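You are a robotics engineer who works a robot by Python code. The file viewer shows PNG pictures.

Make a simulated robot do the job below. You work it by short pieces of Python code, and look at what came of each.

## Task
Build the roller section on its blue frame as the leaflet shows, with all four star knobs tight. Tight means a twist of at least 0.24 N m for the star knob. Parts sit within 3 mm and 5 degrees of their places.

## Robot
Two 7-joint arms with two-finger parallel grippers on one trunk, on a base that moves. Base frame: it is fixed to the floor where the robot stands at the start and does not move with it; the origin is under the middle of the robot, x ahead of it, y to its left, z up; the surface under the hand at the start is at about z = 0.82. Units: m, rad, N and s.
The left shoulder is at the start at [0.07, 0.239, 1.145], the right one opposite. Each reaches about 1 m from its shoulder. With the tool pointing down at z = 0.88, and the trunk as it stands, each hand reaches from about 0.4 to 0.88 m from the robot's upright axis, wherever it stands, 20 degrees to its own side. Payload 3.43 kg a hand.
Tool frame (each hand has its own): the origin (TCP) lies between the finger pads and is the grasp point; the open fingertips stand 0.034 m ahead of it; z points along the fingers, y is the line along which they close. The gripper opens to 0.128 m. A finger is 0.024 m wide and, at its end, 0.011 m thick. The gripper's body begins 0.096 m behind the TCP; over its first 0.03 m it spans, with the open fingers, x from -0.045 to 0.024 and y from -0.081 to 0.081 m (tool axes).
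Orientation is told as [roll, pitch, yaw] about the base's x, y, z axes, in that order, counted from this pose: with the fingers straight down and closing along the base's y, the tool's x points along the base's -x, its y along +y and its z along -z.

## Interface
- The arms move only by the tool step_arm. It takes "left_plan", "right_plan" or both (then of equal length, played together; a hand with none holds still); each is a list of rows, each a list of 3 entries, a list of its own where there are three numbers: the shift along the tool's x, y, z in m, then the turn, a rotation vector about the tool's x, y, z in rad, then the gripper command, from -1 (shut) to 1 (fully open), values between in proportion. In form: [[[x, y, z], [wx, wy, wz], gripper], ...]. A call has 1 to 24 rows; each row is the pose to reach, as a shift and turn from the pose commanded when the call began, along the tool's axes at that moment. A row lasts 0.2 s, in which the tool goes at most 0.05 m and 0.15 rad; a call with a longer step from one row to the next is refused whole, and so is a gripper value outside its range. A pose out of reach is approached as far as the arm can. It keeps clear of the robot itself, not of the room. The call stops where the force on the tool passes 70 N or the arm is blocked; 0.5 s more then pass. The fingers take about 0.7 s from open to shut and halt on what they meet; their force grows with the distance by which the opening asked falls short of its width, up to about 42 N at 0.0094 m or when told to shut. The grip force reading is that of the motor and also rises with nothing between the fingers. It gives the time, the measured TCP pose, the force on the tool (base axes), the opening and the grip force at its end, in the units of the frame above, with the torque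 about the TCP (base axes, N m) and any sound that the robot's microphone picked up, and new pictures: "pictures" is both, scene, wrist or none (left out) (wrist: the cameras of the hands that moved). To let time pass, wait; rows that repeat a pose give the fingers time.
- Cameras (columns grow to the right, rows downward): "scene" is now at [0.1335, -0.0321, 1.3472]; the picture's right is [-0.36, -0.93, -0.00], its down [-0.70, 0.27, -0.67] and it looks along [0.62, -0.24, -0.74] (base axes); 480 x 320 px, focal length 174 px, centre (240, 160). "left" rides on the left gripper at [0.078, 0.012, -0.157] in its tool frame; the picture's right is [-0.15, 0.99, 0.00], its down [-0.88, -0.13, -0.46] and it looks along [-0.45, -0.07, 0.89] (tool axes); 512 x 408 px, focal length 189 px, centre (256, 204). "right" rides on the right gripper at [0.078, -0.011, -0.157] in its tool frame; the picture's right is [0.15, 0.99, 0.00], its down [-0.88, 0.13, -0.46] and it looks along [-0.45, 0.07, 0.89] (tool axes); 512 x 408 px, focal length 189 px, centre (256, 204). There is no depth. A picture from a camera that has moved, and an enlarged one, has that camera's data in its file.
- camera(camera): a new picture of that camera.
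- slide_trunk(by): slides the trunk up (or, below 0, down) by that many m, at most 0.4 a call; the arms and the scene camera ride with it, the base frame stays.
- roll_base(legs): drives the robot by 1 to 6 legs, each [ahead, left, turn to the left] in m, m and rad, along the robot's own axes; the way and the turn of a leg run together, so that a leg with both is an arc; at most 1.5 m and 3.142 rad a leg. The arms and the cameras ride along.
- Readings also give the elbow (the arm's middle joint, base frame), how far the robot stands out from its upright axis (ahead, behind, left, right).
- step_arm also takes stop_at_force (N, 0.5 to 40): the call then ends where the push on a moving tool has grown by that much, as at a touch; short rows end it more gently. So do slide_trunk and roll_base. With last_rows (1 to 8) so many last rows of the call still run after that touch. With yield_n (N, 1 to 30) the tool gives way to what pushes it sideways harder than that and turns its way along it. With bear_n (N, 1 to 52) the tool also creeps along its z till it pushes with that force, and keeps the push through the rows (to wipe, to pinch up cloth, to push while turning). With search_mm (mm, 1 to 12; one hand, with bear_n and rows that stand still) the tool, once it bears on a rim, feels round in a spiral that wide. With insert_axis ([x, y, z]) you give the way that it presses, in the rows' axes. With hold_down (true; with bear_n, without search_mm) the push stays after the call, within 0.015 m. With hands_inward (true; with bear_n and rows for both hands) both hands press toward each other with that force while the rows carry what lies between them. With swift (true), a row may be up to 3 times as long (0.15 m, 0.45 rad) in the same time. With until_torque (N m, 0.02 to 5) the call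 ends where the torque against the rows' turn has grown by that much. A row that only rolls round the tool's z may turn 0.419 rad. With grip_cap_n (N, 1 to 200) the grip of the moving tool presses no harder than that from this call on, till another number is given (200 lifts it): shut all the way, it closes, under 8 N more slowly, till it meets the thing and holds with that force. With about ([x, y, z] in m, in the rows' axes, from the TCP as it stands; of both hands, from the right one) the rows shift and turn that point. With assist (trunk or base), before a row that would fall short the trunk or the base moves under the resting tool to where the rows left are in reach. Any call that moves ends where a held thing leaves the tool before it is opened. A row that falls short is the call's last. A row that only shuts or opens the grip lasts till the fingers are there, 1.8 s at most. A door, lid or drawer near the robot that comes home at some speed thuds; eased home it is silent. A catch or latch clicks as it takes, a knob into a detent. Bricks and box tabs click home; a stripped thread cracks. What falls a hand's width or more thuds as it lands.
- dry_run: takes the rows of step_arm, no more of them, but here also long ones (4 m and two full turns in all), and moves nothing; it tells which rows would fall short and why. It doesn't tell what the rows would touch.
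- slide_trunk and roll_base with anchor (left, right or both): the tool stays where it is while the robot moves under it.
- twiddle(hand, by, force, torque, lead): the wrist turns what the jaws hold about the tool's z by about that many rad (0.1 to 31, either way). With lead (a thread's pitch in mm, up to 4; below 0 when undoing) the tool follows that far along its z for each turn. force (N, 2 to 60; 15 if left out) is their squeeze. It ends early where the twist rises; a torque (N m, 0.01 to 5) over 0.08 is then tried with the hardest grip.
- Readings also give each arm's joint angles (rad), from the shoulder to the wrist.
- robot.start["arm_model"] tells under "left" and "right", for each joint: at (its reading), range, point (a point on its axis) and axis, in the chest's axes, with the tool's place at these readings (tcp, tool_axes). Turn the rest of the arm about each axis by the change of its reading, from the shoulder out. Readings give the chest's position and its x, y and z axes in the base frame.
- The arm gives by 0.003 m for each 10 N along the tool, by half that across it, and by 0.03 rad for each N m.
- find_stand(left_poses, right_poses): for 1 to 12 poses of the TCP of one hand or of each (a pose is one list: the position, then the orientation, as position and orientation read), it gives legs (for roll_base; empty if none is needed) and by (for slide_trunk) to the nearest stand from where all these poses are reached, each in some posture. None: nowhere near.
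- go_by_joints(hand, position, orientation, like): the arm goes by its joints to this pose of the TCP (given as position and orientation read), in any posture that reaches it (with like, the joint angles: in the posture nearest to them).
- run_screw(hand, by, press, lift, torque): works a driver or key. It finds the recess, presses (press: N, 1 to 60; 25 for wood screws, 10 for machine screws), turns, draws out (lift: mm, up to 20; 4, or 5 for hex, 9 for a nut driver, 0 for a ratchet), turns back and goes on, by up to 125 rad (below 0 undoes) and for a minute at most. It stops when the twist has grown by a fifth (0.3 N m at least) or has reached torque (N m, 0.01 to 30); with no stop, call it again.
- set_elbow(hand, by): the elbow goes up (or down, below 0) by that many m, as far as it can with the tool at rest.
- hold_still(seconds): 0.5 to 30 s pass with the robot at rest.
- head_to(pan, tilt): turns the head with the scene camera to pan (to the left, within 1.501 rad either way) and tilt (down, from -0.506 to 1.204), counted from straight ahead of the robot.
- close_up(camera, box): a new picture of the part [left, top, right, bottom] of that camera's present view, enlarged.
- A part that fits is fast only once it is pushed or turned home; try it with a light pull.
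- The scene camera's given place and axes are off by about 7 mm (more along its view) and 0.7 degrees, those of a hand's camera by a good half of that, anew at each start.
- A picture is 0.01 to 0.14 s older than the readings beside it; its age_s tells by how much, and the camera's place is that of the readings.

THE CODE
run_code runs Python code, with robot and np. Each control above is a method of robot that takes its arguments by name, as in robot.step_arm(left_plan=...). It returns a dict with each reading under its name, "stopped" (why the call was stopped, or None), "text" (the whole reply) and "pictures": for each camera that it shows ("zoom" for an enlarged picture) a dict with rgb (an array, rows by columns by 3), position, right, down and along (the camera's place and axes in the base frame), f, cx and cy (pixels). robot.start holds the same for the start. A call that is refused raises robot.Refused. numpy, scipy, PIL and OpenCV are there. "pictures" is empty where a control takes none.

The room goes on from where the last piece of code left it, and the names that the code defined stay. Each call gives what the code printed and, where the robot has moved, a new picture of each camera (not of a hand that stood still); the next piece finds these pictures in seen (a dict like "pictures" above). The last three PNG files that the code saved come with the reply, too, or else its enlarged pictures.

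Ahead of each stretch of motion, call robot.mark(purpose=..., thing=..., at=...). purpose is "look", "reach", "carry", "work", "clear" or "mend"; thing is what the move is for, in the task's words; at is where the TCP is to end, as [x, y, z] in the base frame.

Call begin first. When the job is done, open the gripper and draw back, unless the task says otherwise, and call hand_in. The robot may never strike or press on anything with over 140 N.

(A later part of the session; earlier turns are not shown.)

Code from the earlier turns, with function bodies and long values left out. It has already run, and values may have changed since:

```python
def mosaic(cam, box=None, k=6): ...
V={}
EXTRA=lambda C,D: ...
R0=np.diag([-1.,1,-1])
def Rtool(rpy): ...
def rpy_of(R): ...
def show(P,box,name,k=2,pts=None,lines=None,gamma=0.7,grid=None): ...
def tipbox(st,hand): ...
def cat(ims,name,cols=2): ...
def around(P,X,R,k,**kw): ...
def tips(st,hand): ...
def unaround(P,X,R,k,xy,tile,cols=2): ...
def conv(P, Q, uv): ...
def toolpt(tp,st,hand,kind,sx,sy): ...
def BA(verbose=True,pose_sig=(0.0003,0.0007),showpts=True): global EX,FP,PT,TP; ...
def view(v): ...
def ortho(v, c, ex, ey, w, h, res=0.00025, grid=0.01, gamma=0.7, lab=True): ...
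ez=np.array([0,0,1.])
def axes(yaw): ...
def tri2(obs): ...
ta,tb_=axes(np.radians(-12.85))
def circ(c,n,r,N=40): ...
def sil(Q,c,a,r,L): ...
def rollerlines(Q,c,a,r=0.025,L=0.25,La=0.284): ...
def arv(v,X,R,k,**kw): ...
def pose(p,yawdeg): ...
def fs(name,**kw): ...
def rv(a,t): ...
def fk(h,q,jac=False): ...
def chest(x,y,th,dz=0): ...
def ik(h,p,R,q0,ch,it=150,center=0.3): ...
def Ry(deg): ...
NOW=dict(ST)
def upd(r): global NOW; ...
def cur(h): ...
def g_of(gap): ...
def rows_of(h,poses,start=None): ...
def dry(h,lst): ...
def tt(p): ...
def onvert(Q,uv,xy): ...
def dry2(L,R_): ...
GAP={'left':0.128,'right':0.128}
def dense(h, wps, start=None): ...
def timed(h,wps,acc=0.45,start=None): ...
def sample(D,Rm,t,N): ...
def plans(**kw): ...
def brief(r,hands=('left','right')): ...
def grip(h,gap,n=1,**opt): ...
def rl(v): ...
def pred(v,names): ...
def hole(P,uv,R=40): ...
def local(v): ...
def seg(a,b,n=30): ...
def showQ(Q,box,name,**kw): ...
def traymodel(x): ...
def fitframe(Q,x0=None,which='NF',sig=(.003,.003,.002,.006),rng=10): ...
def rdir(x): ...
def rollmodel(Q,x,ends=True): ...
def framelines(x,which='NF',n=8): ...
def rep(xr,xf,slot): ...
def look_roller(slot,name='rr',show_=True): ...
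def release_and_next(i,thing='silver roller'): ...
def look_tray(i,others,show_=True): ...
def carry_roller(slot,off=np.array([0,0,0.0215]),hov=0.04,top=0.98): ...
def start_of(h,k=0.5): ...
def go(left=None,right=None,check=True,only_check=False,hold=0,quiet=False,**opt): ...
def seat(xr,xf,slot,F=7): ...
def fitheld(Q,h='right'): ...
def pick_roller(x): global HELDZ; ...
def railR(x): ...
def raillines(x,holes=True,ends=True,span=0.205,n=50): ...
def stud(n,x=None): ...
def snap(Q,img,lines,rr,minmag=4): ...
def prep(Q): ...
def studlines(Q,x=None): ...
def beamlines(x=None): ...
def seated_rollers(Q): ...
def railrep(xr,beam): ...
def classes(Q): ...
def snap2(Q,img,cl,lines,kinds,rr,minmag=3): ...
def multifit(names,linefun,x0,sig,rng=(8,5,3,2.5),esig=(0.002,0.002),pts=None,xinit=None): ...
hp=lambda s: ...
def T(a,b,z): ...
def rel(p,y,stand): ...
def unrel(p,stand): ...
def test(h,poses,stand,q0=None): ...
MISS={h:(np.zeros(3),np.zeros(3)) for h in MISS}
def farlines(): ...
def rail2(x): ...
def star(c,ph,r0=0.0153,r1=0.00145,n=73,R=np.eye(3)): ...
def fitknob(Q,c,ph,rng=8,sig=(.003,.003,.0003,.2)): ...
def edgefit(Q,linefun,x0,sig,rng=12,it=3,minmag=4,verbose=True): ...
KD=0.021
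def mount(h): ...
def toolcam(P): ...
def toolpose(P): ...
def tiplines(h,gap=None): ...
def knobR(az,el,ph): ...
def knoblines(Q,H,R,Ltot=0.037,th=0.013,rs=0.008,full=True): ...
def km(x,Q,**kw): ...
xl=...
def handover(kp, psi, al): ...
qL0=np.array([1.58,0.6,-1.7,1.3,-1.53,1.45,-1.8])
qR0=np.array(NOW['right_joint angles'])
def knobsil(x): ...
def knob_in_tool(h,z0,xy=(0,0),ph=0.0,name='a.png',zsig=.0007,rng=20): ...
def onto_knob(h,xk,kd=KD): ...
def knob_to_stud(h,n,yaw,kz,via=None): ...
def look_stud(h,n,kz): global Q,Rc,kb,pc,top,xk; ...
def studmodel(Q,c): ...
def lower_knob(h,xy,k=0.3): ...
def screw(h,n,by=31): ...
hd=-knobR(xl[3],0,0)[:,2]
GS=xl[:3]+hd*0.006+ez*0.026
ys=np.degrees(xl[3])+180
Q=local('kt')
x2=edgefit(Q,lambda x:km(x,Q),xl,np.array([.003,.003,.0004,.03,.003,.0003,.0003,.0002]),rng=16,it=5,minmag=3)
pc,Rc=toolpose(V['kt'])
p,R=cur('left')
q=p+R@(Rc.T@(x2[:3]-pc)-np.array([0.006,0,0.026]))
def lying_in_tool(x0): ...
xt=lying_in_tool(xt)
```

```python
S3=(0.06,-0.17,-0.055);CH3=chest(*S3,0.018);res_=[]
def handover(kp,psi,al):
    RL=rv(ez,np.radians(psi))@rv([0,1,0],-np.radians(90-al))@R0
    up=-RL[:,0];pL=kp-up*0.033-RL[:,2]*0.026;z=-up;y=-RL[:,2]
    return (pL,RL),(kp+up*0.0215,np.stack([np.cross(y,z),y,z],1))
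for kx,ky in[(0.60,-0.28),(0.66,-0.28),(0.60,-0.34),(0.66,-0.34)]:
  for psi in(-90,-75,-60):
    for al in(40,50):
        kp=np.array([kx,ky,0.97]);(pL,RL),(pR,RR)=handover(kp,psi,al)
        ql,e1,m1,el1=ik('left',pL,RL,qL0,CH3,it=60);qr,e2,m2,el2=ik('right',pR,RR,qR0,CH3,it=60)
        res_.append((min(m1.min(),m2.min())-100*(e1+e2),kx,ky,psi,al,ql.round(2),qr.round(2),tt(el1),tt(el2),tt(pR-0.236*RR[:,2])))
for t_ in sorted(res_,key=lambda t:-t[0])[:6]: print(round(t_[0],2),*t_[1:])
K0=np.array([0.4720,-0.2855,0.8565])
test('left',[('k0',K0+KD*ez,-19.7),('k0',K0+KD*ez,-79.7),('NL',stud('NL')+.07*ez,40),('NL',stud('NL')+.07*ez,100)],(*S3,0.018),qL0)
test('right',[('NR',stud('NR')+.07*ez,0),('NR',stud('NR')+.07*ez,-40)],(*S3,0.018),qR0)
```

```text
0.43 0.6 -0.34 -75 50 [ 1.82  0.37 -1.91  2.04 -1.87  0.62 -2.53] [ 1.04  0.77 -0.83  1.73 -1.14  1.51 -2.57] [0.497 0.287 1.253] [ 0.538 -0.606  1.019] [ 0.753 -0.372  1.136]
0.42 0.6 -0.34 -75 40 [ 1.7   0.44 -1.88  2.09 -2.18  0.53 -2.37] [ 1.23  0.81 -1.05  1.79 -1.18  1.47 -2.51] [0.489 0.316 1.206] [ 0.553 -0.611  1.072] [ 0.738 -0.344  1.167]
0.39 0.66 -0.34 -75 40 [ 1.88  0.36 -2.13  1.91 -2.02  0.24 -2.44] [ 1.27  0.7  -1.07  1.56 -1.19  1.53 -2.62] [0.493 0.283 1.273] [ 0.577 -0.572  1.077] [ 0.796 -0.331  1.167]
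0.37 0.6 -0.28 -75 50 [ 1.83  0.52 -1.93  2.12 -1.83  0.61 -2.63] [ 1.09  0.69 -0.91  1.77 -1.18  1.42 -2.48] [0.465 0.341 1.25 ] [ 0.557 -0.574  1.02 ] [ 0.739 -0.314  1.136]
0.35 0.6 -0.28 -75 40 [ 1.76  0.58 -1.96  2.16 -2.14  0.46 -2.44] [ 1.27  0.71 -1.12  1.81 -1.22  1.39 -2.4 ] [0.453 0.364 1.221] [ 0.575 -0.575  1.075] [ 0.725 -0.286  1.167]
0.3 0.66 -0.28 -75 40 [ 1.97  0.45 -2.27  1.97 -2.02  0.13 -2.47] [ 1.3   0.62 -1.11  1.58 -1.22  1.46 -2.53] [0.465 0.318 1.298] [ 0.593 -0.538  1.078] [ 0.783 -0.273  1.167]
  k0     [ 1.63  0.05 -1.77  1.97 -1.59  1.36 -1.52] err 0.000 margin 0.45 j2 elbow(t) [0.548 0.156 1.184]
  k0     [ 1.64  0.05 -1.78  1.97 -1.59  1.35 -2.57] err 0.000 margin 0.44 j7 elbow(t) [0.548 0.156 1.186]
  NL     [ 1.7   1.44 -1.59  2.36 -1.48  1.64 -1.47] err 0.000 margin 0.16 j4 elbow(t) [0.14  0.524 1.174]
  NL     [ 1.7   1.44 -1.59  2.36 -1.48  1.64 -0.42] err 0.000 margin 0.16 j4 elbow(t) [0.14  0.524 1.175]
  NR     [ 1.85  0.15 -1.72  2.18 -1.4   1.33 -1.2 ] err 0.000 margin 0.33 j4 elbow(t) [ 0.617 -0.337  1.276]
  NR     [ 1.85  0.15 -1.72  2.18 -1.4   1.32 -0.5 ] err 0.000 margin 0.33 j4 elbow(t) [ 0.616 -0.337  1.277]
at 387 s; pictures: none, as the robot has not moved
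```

```python
p,R=cur('left');robot.mark(purpose='mend',thing='fallen star knob',at=[0.59,-0.29,0.975])
r=go(left=[dict(p=p+0.03*ez,r=0.01,v=0.12),dict(p=p+0.145*ez-0.03*ta)])
assert 0.012<r['left_finger_gap']<0.018
bx,by,bth=NOW['robot x, y, heading'];d=rv(ez,-bth)@np.array([0.05-bx,-0.175-by,0]);print(d)
r=upd(robot.roll_base(legs=[[float(d[0]),float(d[1]),0.0]]));brief(r)
MISS={h:(np.zeros(3),np.zeros(3)) for h in MISS}
kp=np.array([0.60,-0.33,0.98]);(pL,RL),(pR,RR)=handover(kp,-78,42);up=-RR[:,2]
mvL=[dict(p=pL,R=RL)];mvR=[dict(p=pR+up*0.05,R=RR,gap=0.05)]
go(left=mvL,right=mvR,only_check=True);print(pL,pR+up*0.05)
```

```text
6 rows; left miss mm [-1.6 -0.8 -1.1] mrad [-0.9 -0.5  0. ]
left p [0.9217 0.1009 1.0053] rpy° [ 0.    0.   29.97] F [0.0, 0.1, 0.0] T [-0.01, -0.01, 0.02] gap 0.0151 grip 42.2 
   q [1.6, 0.667, -1.398, 1.429, -1.58, 1.759, -1.803] elbow [0.6651, 0.3198, 1.1818]
t 388.9 stopped: None base [0.2127, -0.1338, -0.055] chest [0.2208, -0.1353, 1.1641]
  > left joints allow a turn about the tool's z of: [1.047, -4.712]
[-0.1602 -0.0501  0.    ]
left p [0.7592 0.0616 1.0053] rpy° [ 0.    0.   29.85] F [-0.3, 0.2, 0.1] T [0.02, 0.0, -0.05] gap 0.0151 grip 41.9 
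   q [1.6, 0.667, -1.398, 1.428, -1.58, 1.759, -1.803] elbow [0.5, 0.2798, 1.1803]
right p [ 0.4796 -0.4913  0.9986] rpy° [  0.23  -0.06 -19.94] F [0.5, -0.2, 0.7] T [0.01, 0.0, 0.0] gap 0.0498 grip 0.0 
   q [1.529, 1.054, -1.279, 2.311, -1.417, 1.768, -1.58] elbow [0.3301, -0.7857, 1.1634]
t 391.0 stopped: None base [0.0553, -0.176, -0.055] chest [0.0565, -0.1772, 1.164]
DRY 17 every row is in reach
[ 0.5914 -0.2895  0.9729] [ 0.6099 -0.3768  1.0331]
at 391 s; pictures: scene, right, left
```

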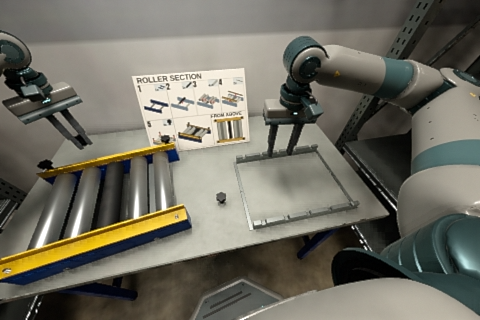

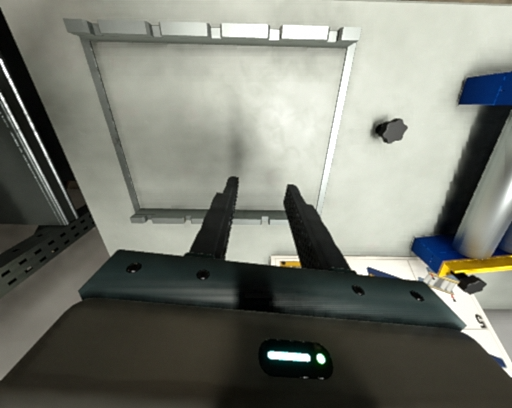

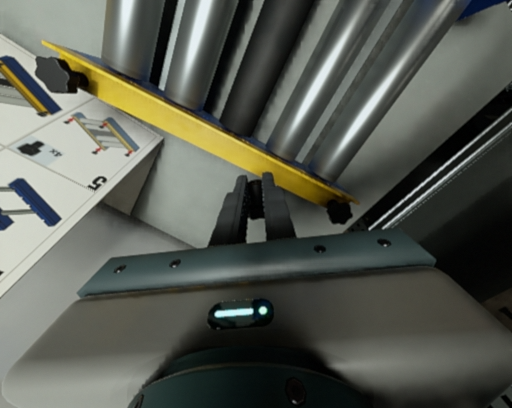

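```python
r=go(left=mvL,right=mvR)
pl,Rl=cur('left');pr,Rr=cur('right');kt=pl+Rl@np.array([-0.033,0,0.026]);x0=Rr.T@(kt-pr);print('expected in right tool',x0,Rr.T@Rl[:,0])
V['kt']=mosaic('right',[190,110,330,235],k=6);Q=toolcam(V['kt'])
showQ(Q,[0,0,840,750],'a.png',k=1.5,lines=knobsil(np.r_[x0,0])+tiplines('right'),gamma=.5)
V['kt2']=mosaic('left',[190,130,330,250],k=6);Q2=toolcam(V['kt2'])
showQ(Q2,[0,0,840,720],'b.png',k=1.3,lines=km(xt,Q2),gamma=.5)
```

```text
17 rows; left miss mm [ 0.1 -1.1 -1.1] mrad [ 2.1 -1.6  4.6]
17 rows; right miss mm [-1.8 -0.8 -1. ] mrad [ 0.1  4.1 -4.4]
left p [ 0.5915 -0.2906  0.9718] rpy° [  0.17 -47.9  -77.86] F [-0.5, 0.7, -0.7] T [0.02, -0.01, 0.03] gap 0.0151 grip 42.1 
   q [1.337, 0.496, -1.37, 2.075, -1.941, 0.935, -2.841] elbow [0.5267, 0.2153, 1.0804]
right p [ 0.6081 -0.3776  1.0321] rpy° [42.06  0.23 11.75] F [-0.7, -0.3, 0.4] T [0.01, -0.02, 0.01] gap 0.0498 grip 0.1 
   q [1.332, 0.852, -1.08, 1.765, -1.084, 1.456, -2.477] elbow [0.3882, -0.7385, 1.104]
t 394.9 stopped: None base [0.0553, -0.176, -0.055] chest [0.0573, -0.1784, 1.1623]
  > left joints allow a turn about the tool's z of: [0.175, -6.283]
  > right joints allow a turn about the tool's z of: [6.109, -0.524]
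expected in right tool [-0.002  -0.0007  0.0711] [0.0016 0.0008 1.    ]
at 395 s; pictures: scene, right, left, a.png, b.png
```

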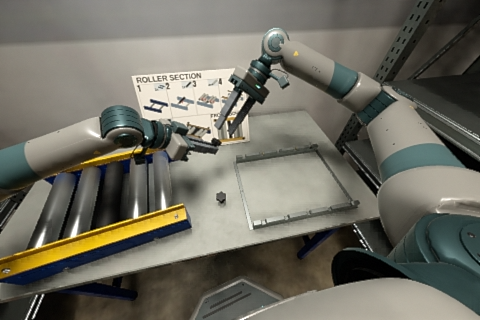

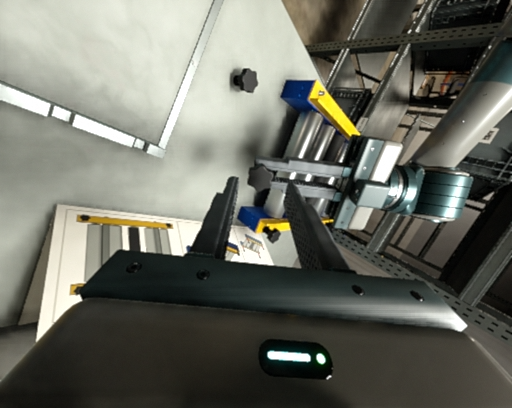

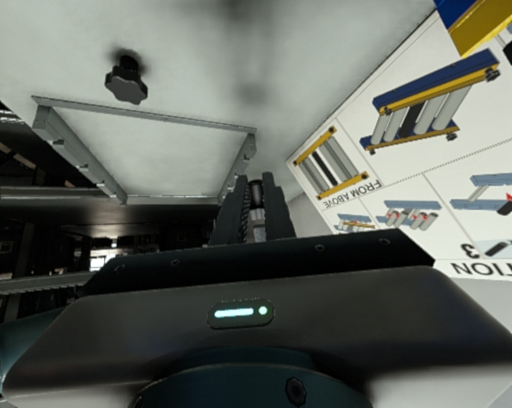

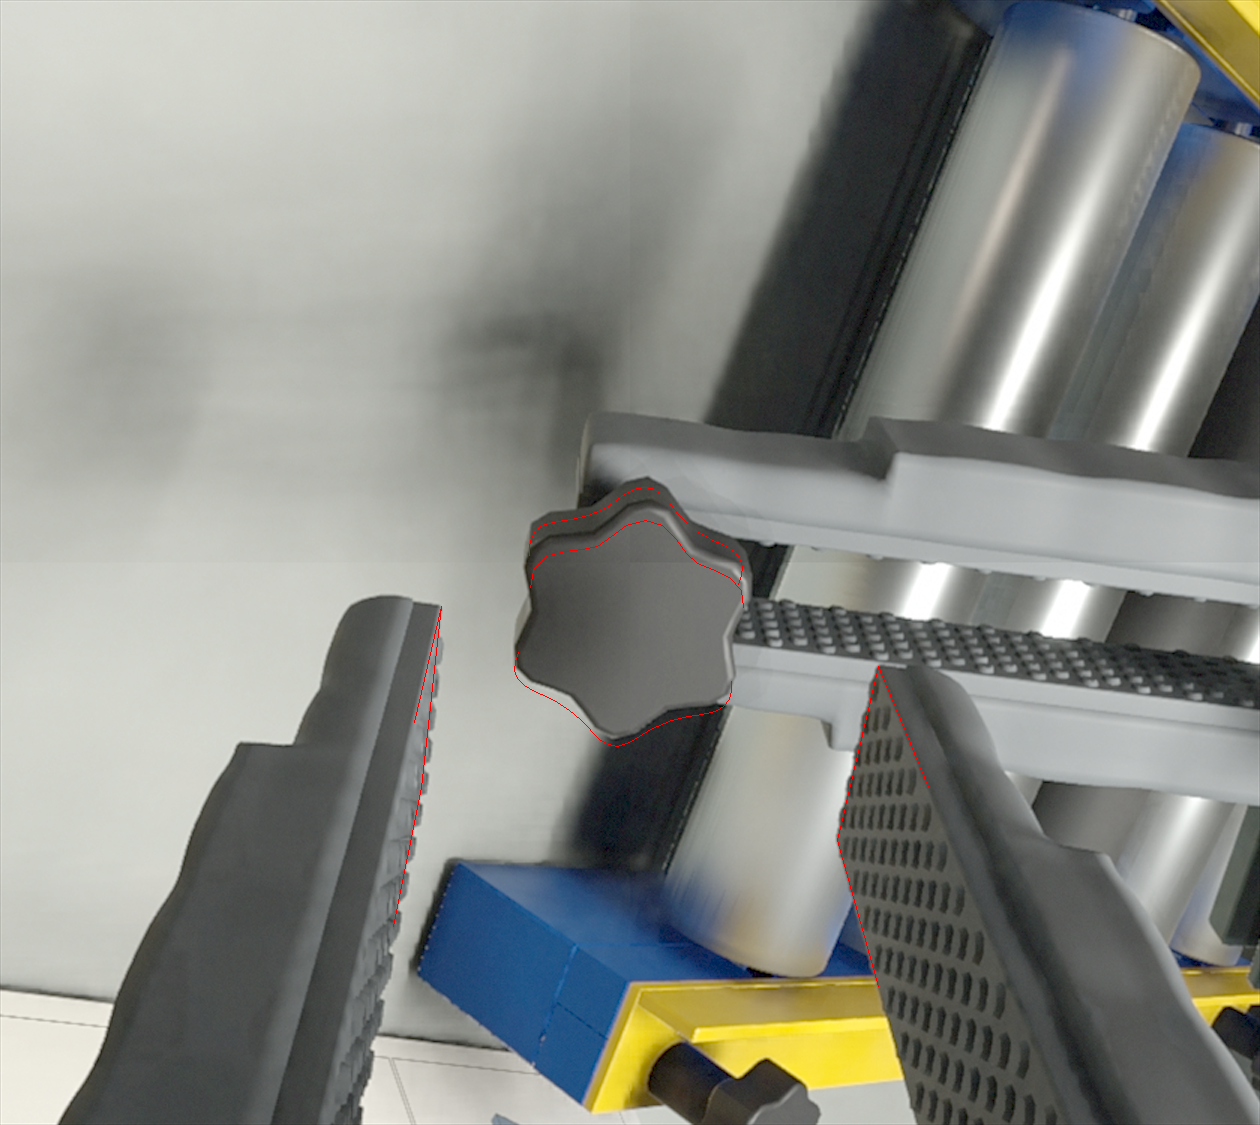

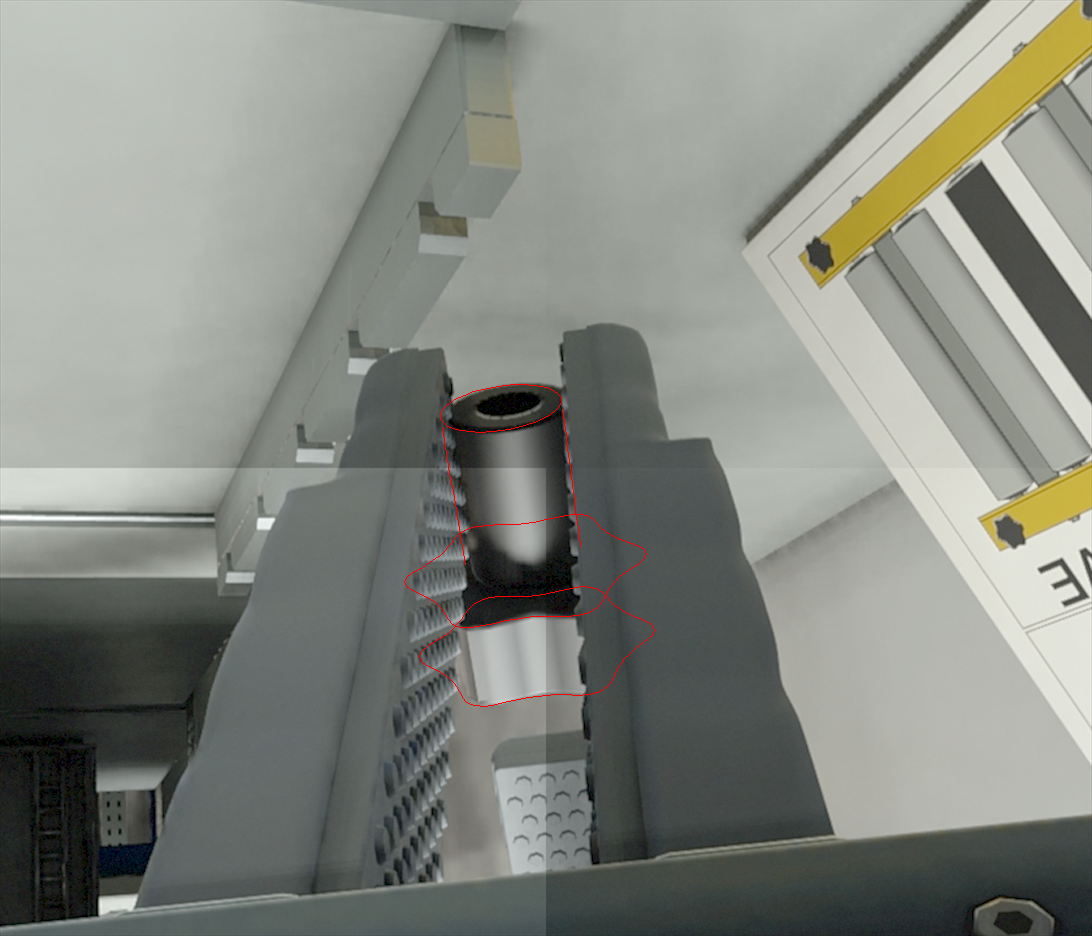

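```python
xk=knob_in_tool('right',0.0711,xy=(-0.0005,-0.0003),rng=10,name=None);print(xk)
p,R=cur('right');q=p+R@(xk[:3]-[0,0,0.0215])
Rt=Rl@np.stack([np.cross([0,0,-1.],[1.,0,0]),[0,0,-1.],[1.,0,0]],1)
MISS['right']=(MISS['right'][0]*0.5,MISS['right'][1]*0.5)
r=go(right=[dict(p=q-0.025*R[:,2],R=Rt,r=0.005,v=0.06),dict(p=q,v=0.05)])
xk=knob_in_tool('right',0.0215,rng=14,zsig=.0012);brief(r,['left'])
```

```text
edgefit n 60 inliers 57 median px 0.48 x [-0.0004 -0.0008  0.0707 -0.0061]
[-0.0004 -0.0008  0.0707 -0.0061]
5 rows; right miss mm [0.7 0.9 2.6] mrad [ 2.6 -1.5  5. ]
right p [ 0.6025 -0.3449  0.9976] rpy° [42.23 -0.23 12.55] F [0.2, -0.3, 1.2] T [-0.02, 0.01, -0.02] gap 0.0498 grip 0.0 
   q [1.271, 0.819, -1.101, 1.815, -1.148, 1.381, -2.461] elbow [0.397, -0.7265, 1.0824]
t 396.2 stopped: None base [0.0553, -0.176, -0.055] chest [0.0573, -0.1782, 1.1623]
  > right joints allow a turn about the tool's z of: [6.283, -0.524]
edgefit n 58 inliers 56 median px 0.52 x [-0.0009  0.0001  0.0222  0.0068]
left p [ 0.5917 -0.2903  0.9719] rpy° [  0.06 -47.9  -77.75] F [0.0, -0.1, -0.8] T [0.0, 0.01, 0.01] gap 0.0151 grip 41.9 
   q [1.337, 0.496, -1.37, 2.075, -1.941, 0.935, -2.841] elbow [0.5267, 0.2153, 1.0804]
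t 396.2 stopped: None base [0.0553, -0.176, -0.055] chest [0.0573, -0.1782, 1.1623]
  > right joints allow a turn about the tool's z of: [6.283, -0.524]
at 396 s; pictures: scene, right, a.png
```

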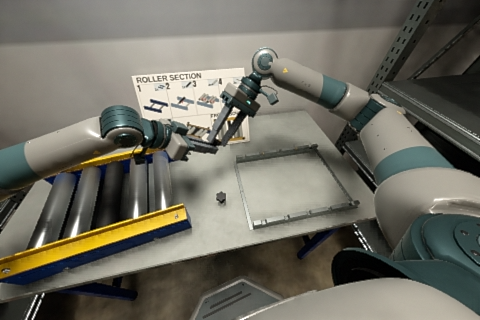

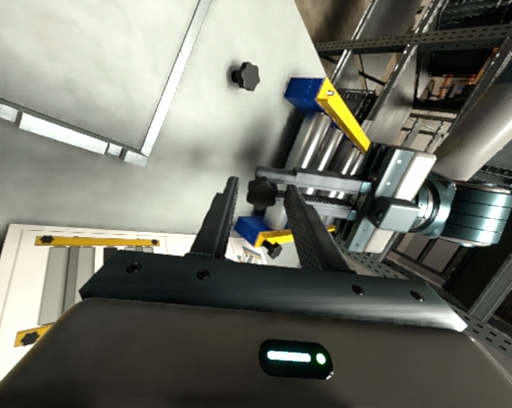

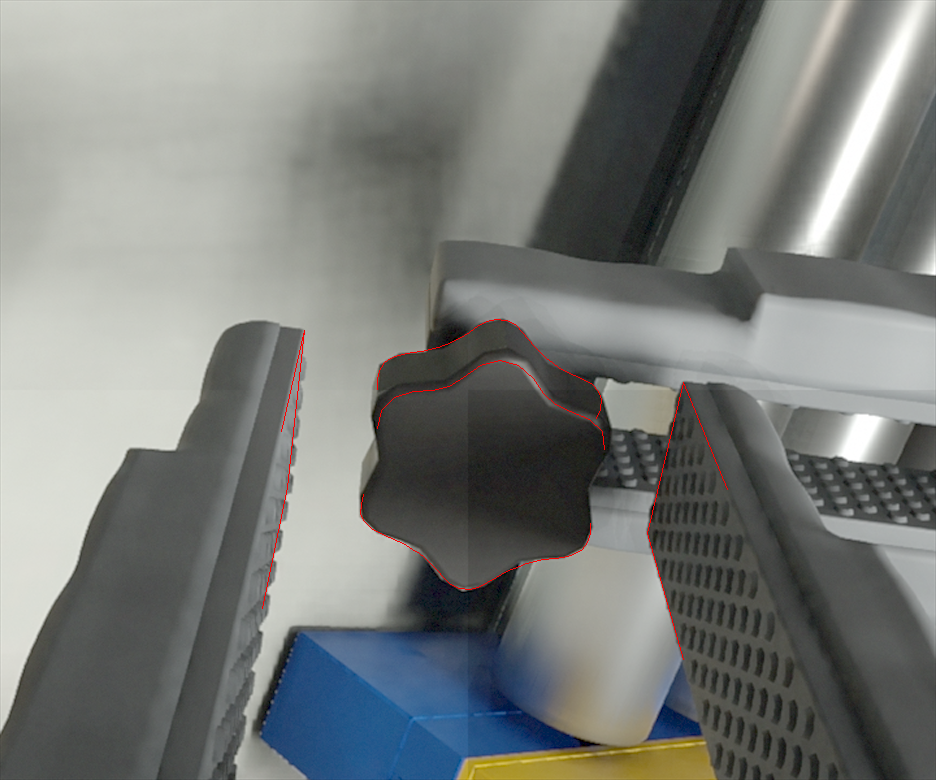

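```python
r=grip('right',0.0);brief(r,['left']);assert 0.028<r['right_finger_gap']<0.033
r=grip('left',0.04)
xkR=knob_in_tool('right',0.0222,rng=10,name='b.png')
p,R=cur('left');G0=K0+KD*ez;MISS['left']=(np.zeros(3),np.zeros(3))
robot.mark(purpose='reach',thing='star knob',at=G0.tolist())
r=go(left=[dict(p=p-0.045*R[:,2],r=0.02,v=0.12),dict(p=G0+0.085*ez,yaw=-19.7,gap=0.056,r=0.03),dict(p=G0+0.04*ez,v=0.12)])
xk=knob_in_tool('left',cur('left')[0][2]-0.8570,rng=24)
```

```text
right p [ 0.6025 -0.3452  0.9971] rpy° [42.34 -0.57 12.55] F [0.5, 0.7, 0.5] T [0.05, 0.09, 0.0] gap 0.0308 grip 42.1 
   q [1.269, 0.82, -1.101, 1.815, -1.15, 1.379, -2.463] elbow [0.397, -0.7265, 1.0824]
t 397.2 stopped: None base [0.0553, -0.176, -0.055] chest [0.0572, -0.1783, 1.1623]
  > right joints allow a turn about the tool's z of: [6.283, -0.524]
left p [ 0.5917 -0.2907  0.9717] rpy° [  0.34 -47.9  -77.86] F [-0.2, -1.2, -1.2] T [0.04, -0.14, 0.02] gap 0.0151 grip 42.1 
   q [1.337, 0.496, -1.37, 2.077, -1.944, 0.935, -2.84] elbow [0.5267, 0.2153, 1.0804]
t 397.2 stopped: None base [0.0553, -0.176, -0.055] chest [0.0572, -0.1783, 1.1623]
  > right joints allow a turn about the tool's z of: [6.283, -0.524]
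left p [ 0.5917 -0.2913  0.9721] rpy° [  0.34 -47.9  -77.92] F [-0.3, 0.3, 0.7] T [-0.05, 0.0, -0.01] gap 0.0403 grip 0.0 
   q [1.337, 0.496, -1.37, 2.079, -1.946, 0.937, -2.838] elbow [0.5267, 0.2153, 1.0804]
t 397.8 stopped: None base [0.0553, -0.176, -0.055] chest [0.0572, -0.1783, 1.1623]
  > left joints allow a turn about the tool's z of: [0.175, -6.283]
edgefit n 57 inliers 54 median px 0.53 x [-0.0008  0.      0.0226  0.0237]
13 rows; left miss mm [0.8 0.9 1.3] mrad [ 0.6 -1.3 -5.2]
left p [ 0.4728 -0.2846  0.9188] rpy° [  0.06  -0.06 -20.  ] F [0.3, -0.1, -0.1] T [0.0, -0.02, 0.03] gap 0.056 grip 0.0 
   q [1.501, 0.086, -1.52, 1.991, -1.621, 1.641, -1.538] elbow [0.5615, 0.0403, 1.1317]
t 401.1 stopped: None base [0.0553, -0.176, -0.055] chest [0.0564, -0.1774, 1.1614]
  > left joints allow a turn about the tool's z of: [1.396, -4.538]
edgefit n 63 inliers 55 median px 0.63 x [-0.0008 -0.0004  0.0605  0.044 ]
at 401 s; pictures: scene, right, left, b.png, a.png
```

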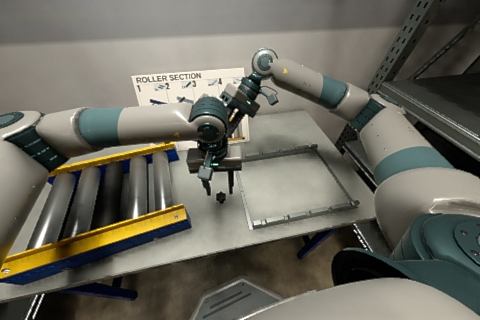

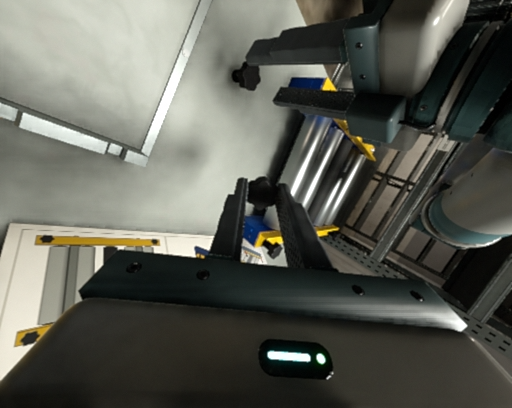

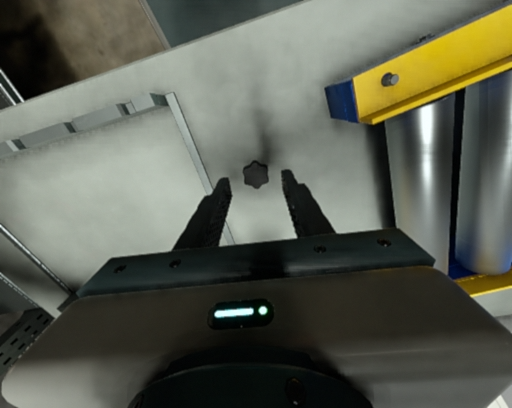

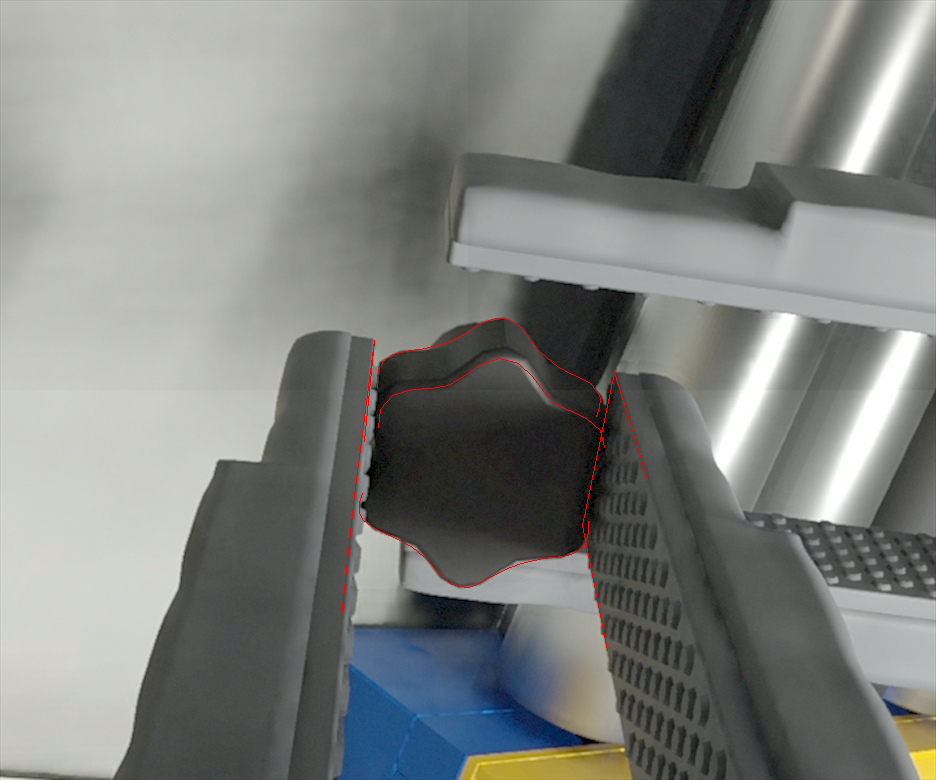

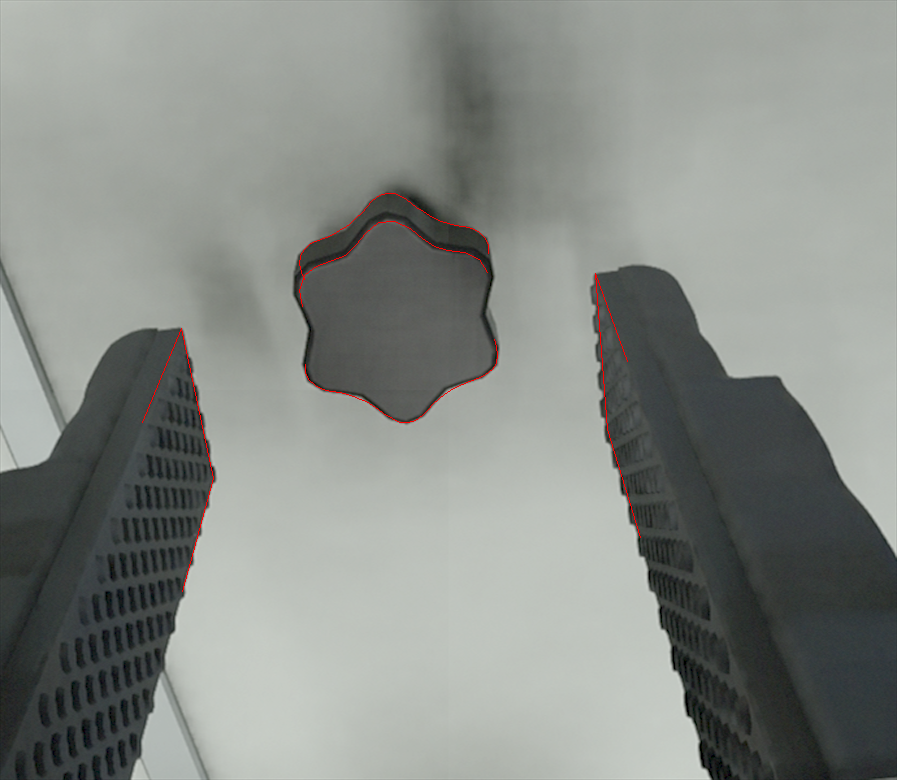

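```python
print(cur('left'), cur('right'))
print(xk, xkR, GAP)
print(seen.keys())
```

```text
(array([ 0.4728, -0.2846,  0.9188]), array([[-0.9397,  0.342 ,  0.0013],
       [ 0.342 ,  0.9397,  0.0006],
       [-0.001 ,  0.001 , -1.    ]])) (array([ 0.602 , -0.3466,  0.9952]), array([[-0.9765, -0.1669, -0.1364],
       [-0.2153,  0.7228,  0.6566],
       [-0.011 ,  0.6705, -0.7418]]))
[-0.0008 -0.0004  0.0605  0.044 ] [-0.0008  0.      0.0226  0.0237] {'left': 0.056, 'right': 0.0}
dict_keys(['scene', 'right', 'left'])
at 401 s; pictures: none, as the robot has not moved
```

```python
from PIL import Image
s=robot.camera(camera='scene')['pictures']['scene']
Image.fromarray(s['rgb']).resize((1440,960),Image.LANCZOS).save('s.png')
xk=knob_in_tool('left',0.0605,xy=(-0.0008,-0.0004),zsig=.002,name='a.png',rng=12);print(xk)
p,R=cur('left');print(p+R@xk[:3],K0)
l=robot.camera(camera='left')['pictures']['left']
Image.fromarray(l['rgb']).resize((1024,816),Image.LANCZOS).save('l.png')
```

```text
edgefit n 59 inliers 55 median px 0.45 x [-0.0005 -0.0004  0.0596  0.0438]
[-0.0005 -0.0004  0.0596  0.0438]
[ 0.4732 -0.2851  0.8592] [ 0.472  -0.2855  0.8565]
at 401 s; pictures: s.png, a.png, l.png
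```

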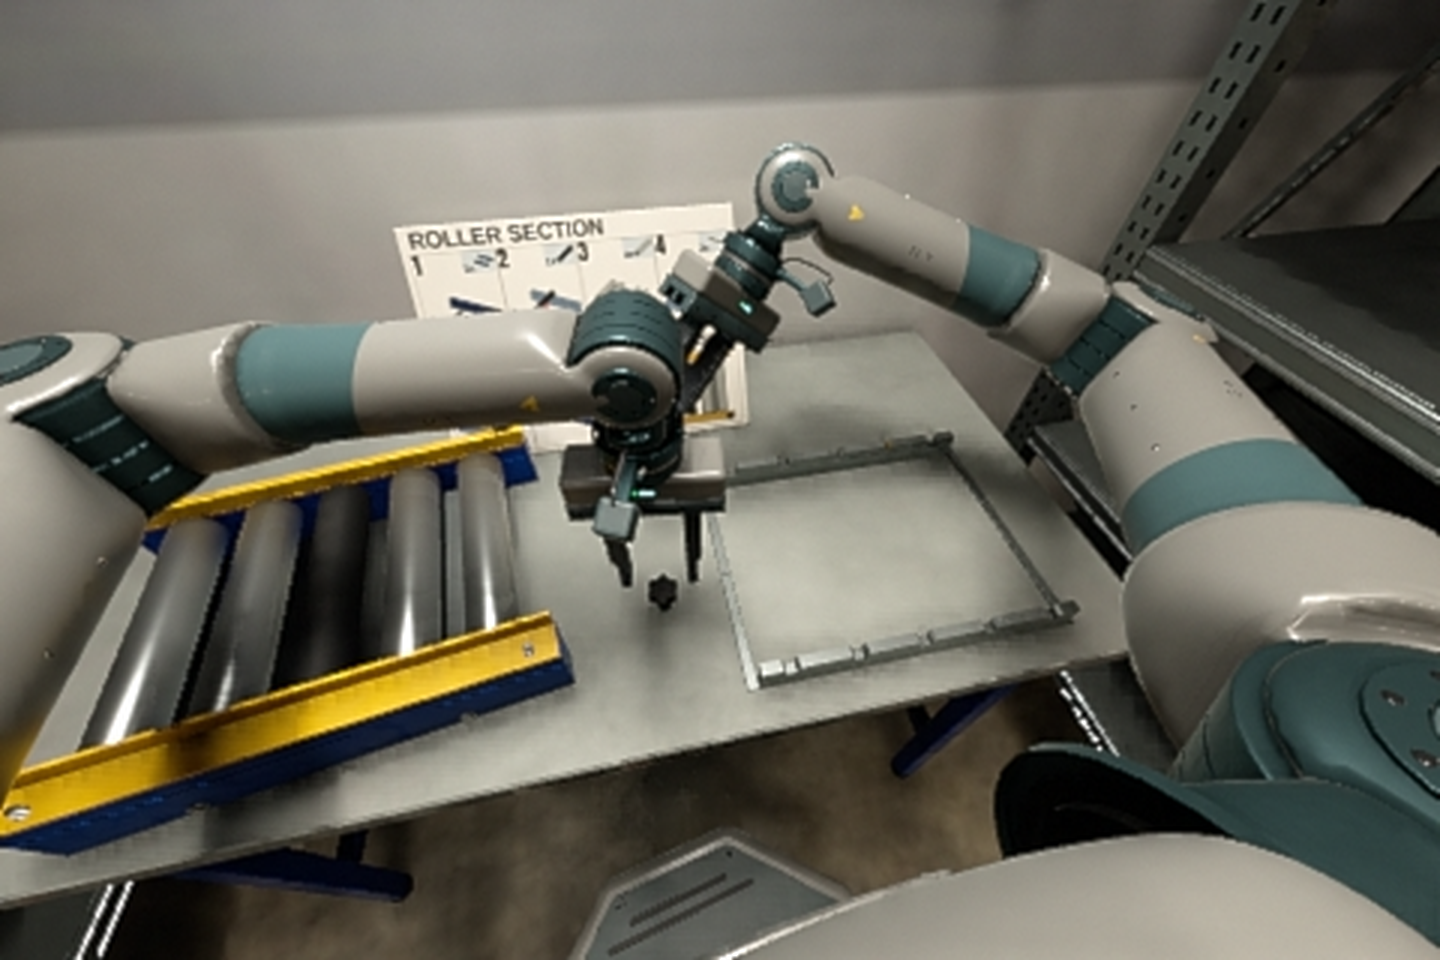

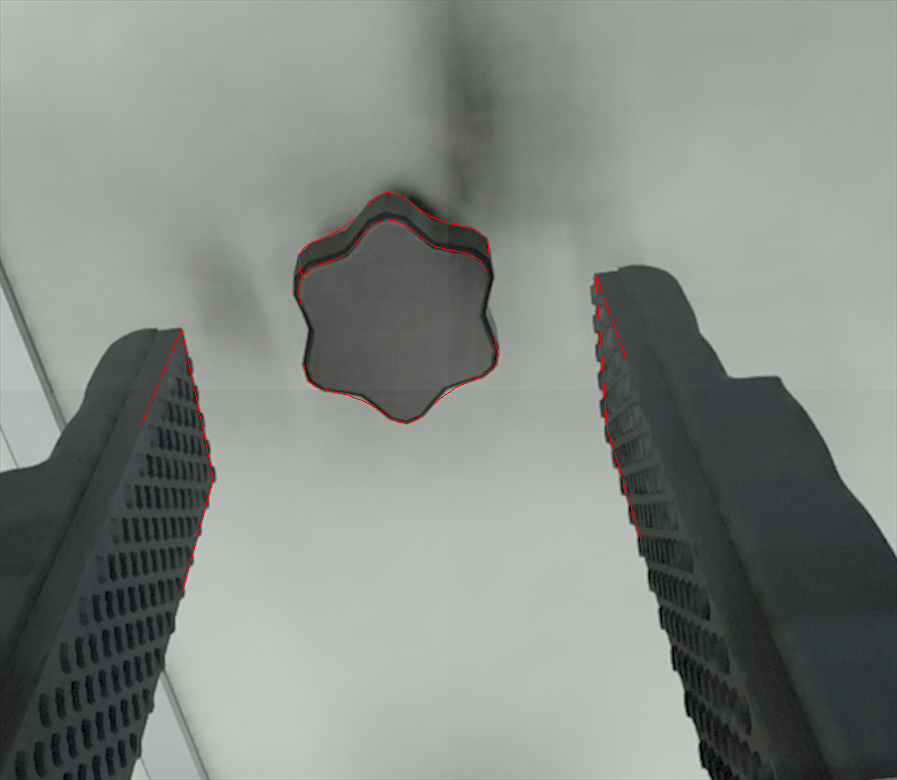

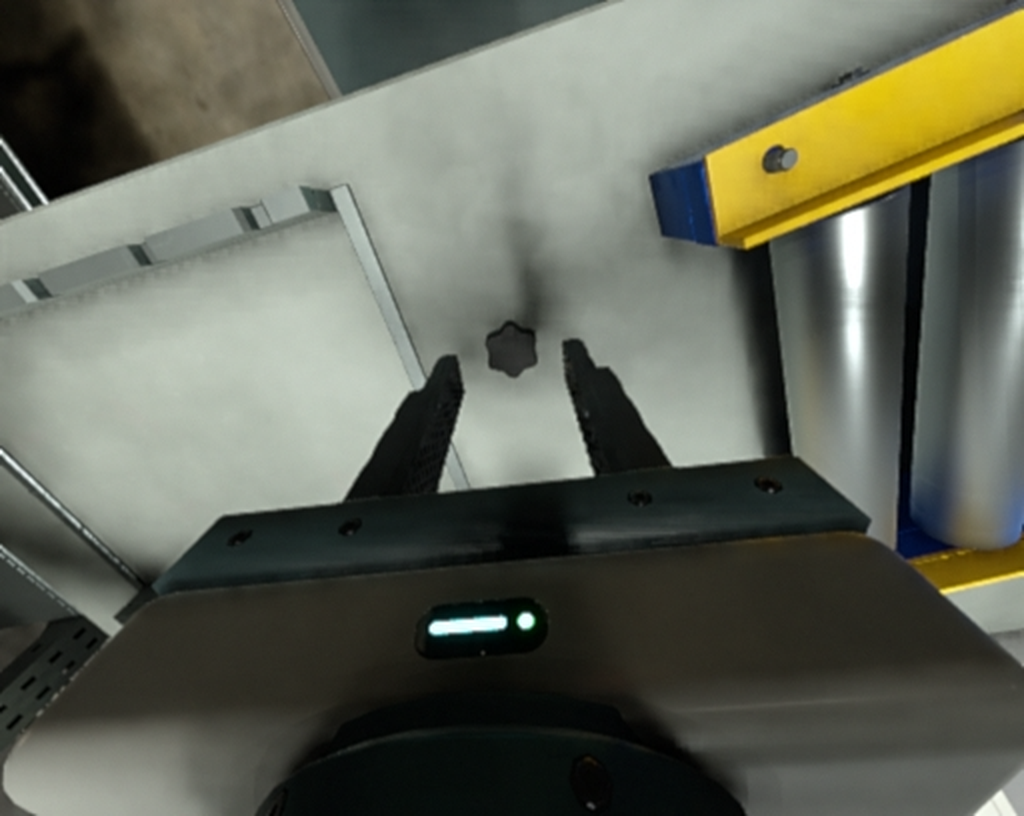

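```python
xk=np.array([-0.0007,-0.0004,0.0605,0.044])
robot.mark(purpose='reach',thing='star knob',at=[0.4733,-0.285,0.879])
r=onto_knob('left',xk)
xk=knob_in_tool('left',KD);print(xk)
```

```text
4 rows; left miss mm [-1.5 -1.1 -1.3] mrad [3.9 1.6 2. ]
left p [ 0.4719 -0.2863  0.878 ] rpy° [  0.17   0.17 -22.4 ] F [0.2, 0.0, -0.2] T [-0.02, -0.01, -0.04] gap 0.056 grip 0.0 
   q [1.447, 0.086, -1.576, 1.979, -1.693, 1.607, -1.587] elbow [0.562, 0.0396, 1.1092]
t 402.4 stopped: None base [0.0553, -0.176, -0.055] chest [0.0564, -0.1774, 1.1614]
  > left joints allow a turn about the tool's z of: [1.396, -4.712]
edgefit n 58 inliers 51 median px 0.46 x [-0.0006  0.0002  0.0206  0.0065]
[-0.0006  0.0002  0.0206  0.0065]
at 402 s; pictures: scene, left, a.png
```

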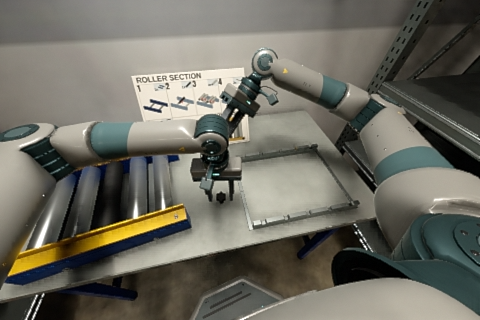

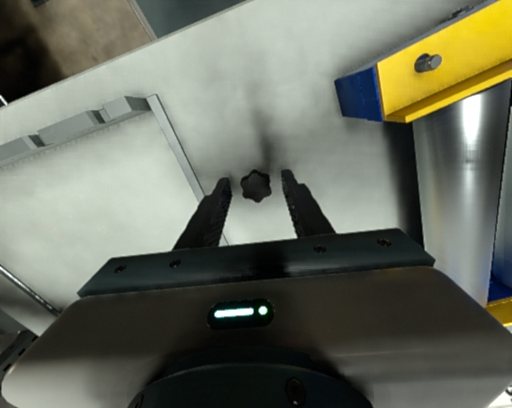

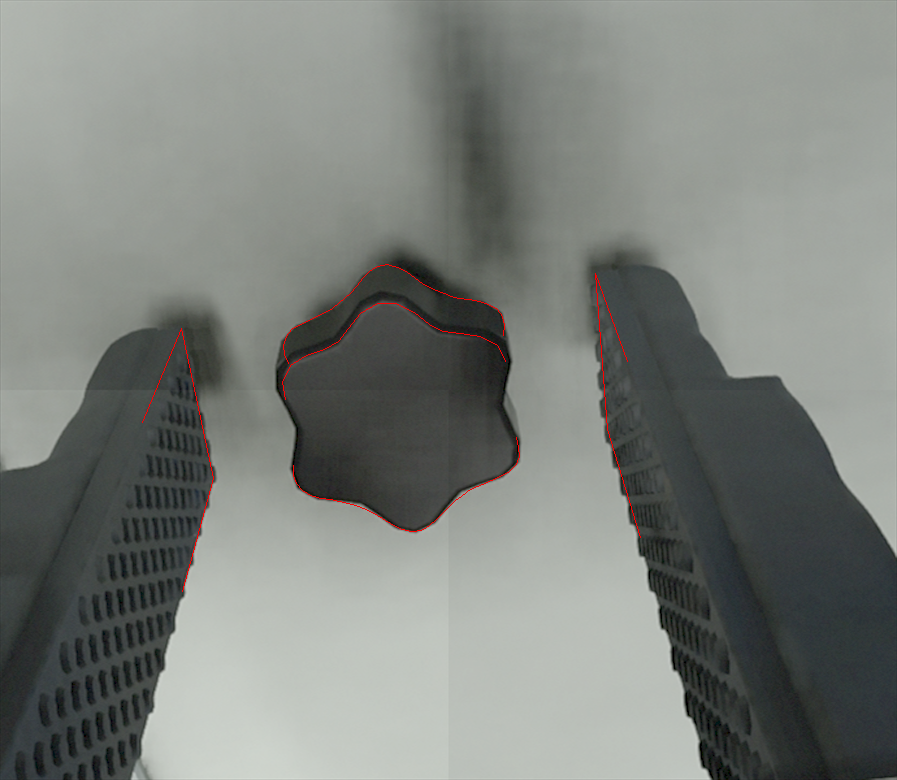

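```python
r=grip('left',0.0)
xkL=knob_in_tool('left',0.0206,rng=10);print(xkL)
print(r['text'])
pl,Rl=cur('left');pr,Rr=cur('right')
hovL=stud('NL')+(0.0152+0.046+0.038+0.0204)*ez
hovR=stud('NR')+(0.0152+0.046+0.038+0.0226)*ez
print(hovL,hovR)
for y in (30,50):
    go(left=[dict(p=pl+0.02*ez,r=0,v=0.12),dict(p=[pl[0],pl[1],1.005],r=0.045),dict(p=hovL,yaw=y)],only_check=True)
```

```text
left p [ 0.4723 -0.2863  0.8779] rpy° [  0.23   0.34 -22.86] F [-0.3, -0.3, 0.3] T [-0.01, -0.02, 0.02] gap 0.0311 grip 41.5 
   q [1.447, 0.086, -1.576, 1.976, -1.689, 1.607, -1.597] elbow [0.5587, 0.0404, 1.109]
t 403.3 stopped: None base [0.0553, -0.176, -0.055] chest [0.0564, -0.1774, 1.1614]
  > left joints allow a turn about the tool's z of: [1.396, -4.712]
edgefit n 57 inliers 51 median px 0.57 x [-0.0005  0.      0.0204  0.003 ]
[-0.0005  0.      0.0204  0.003 ]
time: 403.3
left_position: [0.4723, -0.2863, 0.8779]
left_orientation: [0.004, 0.006, -0.399]
left_force: [-0.3, -0.3, 0.3]
left_mean force: [0.31, -0.09, 0.23]
left_ft_torque: [-0.01, -0.02, 0.02]
left_finger_gap: 0.0311
left_gripper_force: 41.5
left_joint angles: [1.447, 0.086, -1.576, 1.976, -1.689, 1.607, -1.597]
left_elbow: [0.5587, 0.0404, 1.109]
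right_position: [0.602, -0.3466, 0.9951]
right_orientation: [0.735, -0.011, 0.217]
right_force: [0.6, 0.8, -0.2]
right_mean force: [0.14, 0.02, 0.08]
right_ft_torque: [0.0, -0.01, 0.02]
right_finger_gap: 0.0308
right_gripper_force: 41.6
right_joint angles: [1.271, 0.819, -1.101, 1.819, -1.154, 1.377, -2.461]
right_elbow: [0.397, -0.7265, 1.0824]
left joints allow a turn about the tool's z of: [1.396, -4.712]
trunk travel left (down, up): [-0.645, 0.295]
robot x, y, heading: [0.0553, -0.176, -0.055]
stands out: [0.659, 0.299, 0.312, 0.618]
chest position: [0.0564, -0.1774, 1.1614]
chest axes: [[0.9986, -0.0535, -0.0043], [0.0535, 0.9986, 0.0015], [0.0042, -0.0017, 1.0]]
head pan, tilt: [-0.365, 0.836]
[0.4679 0.2204 1.0133] [ 0.4377 -0.1485  1.0155]
DRY 16 every row is in reach
DRY 16 every row is in reach
at 403 s; pictures: scene, left, a.png
```

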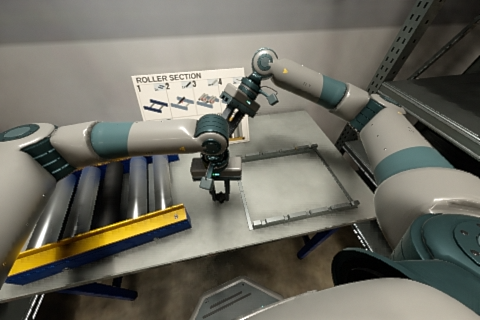

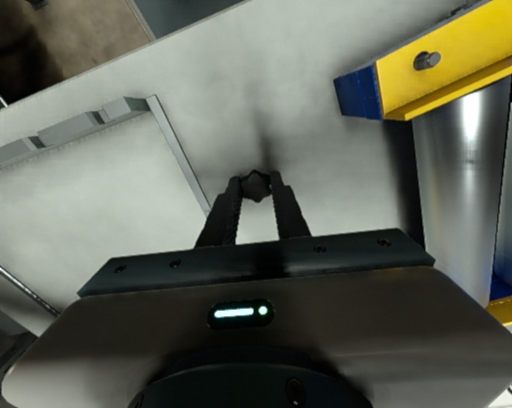

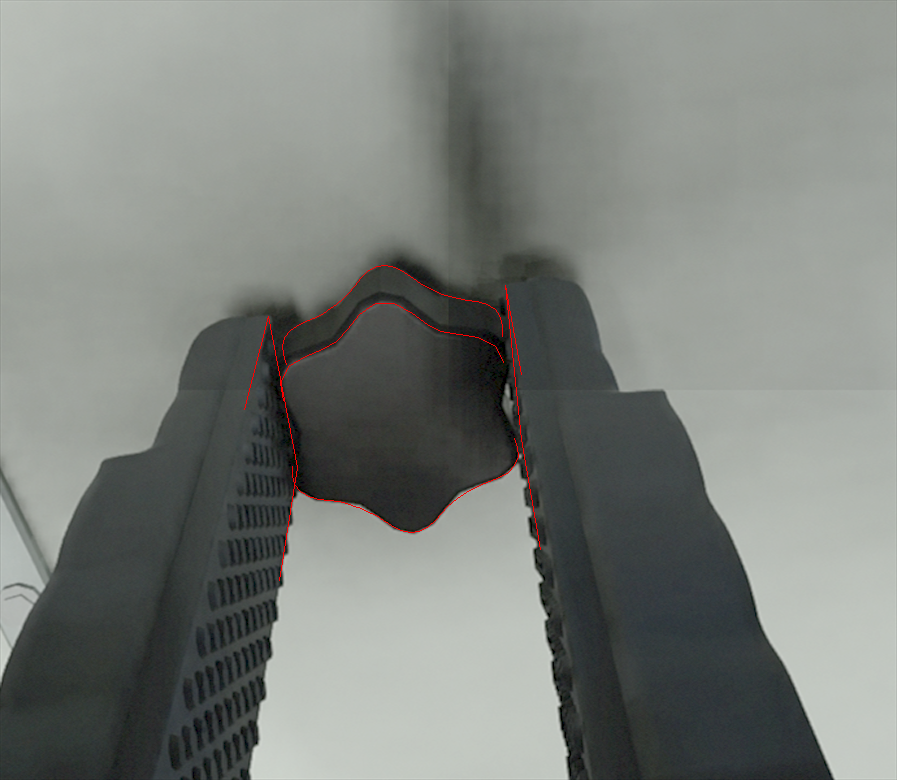

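```python
r=knob_to_stud('left','NL',50,0.0204)
look_stud('left','NL',0.0204)
```

```text
16 rows; left miss mm [-4.1  1.  -2.9] mrad [-8.5 -0.8  6.4]
left p [0.4638 0.2214 1.0104] rpy° [-0.34  0.34 50.36] F [-0.3, 0.3, -0.1] T [0.01, 0.02, 0.04] gap 0.0311 grip 42.1 
   q [1.609, 1.435, -1.323, 2.32, -1.367, 1.766, -1.304] elbow [0.2446, 0.4741, 1.1727]
t 407.7 stopped: None base [0.0553, -0.176, -0.055] chest [0.056, -0.1756, 1.1614]
  > left joints allow a turn about the tool's z of: [1.571, -4.189]
edgefit n 57 inliers 54 median px 0.46 x [-0.0007 -0.      0.0206  0.0068]
knob foot [0.4648 0.2225 0.9505] stud [0.4679 0.2204 0.9089] tcp [0.4638 0.2214 1.0104] [0.4645 0.2224 1.0091]
at 408 s; pictures: scene, left, a.png
```

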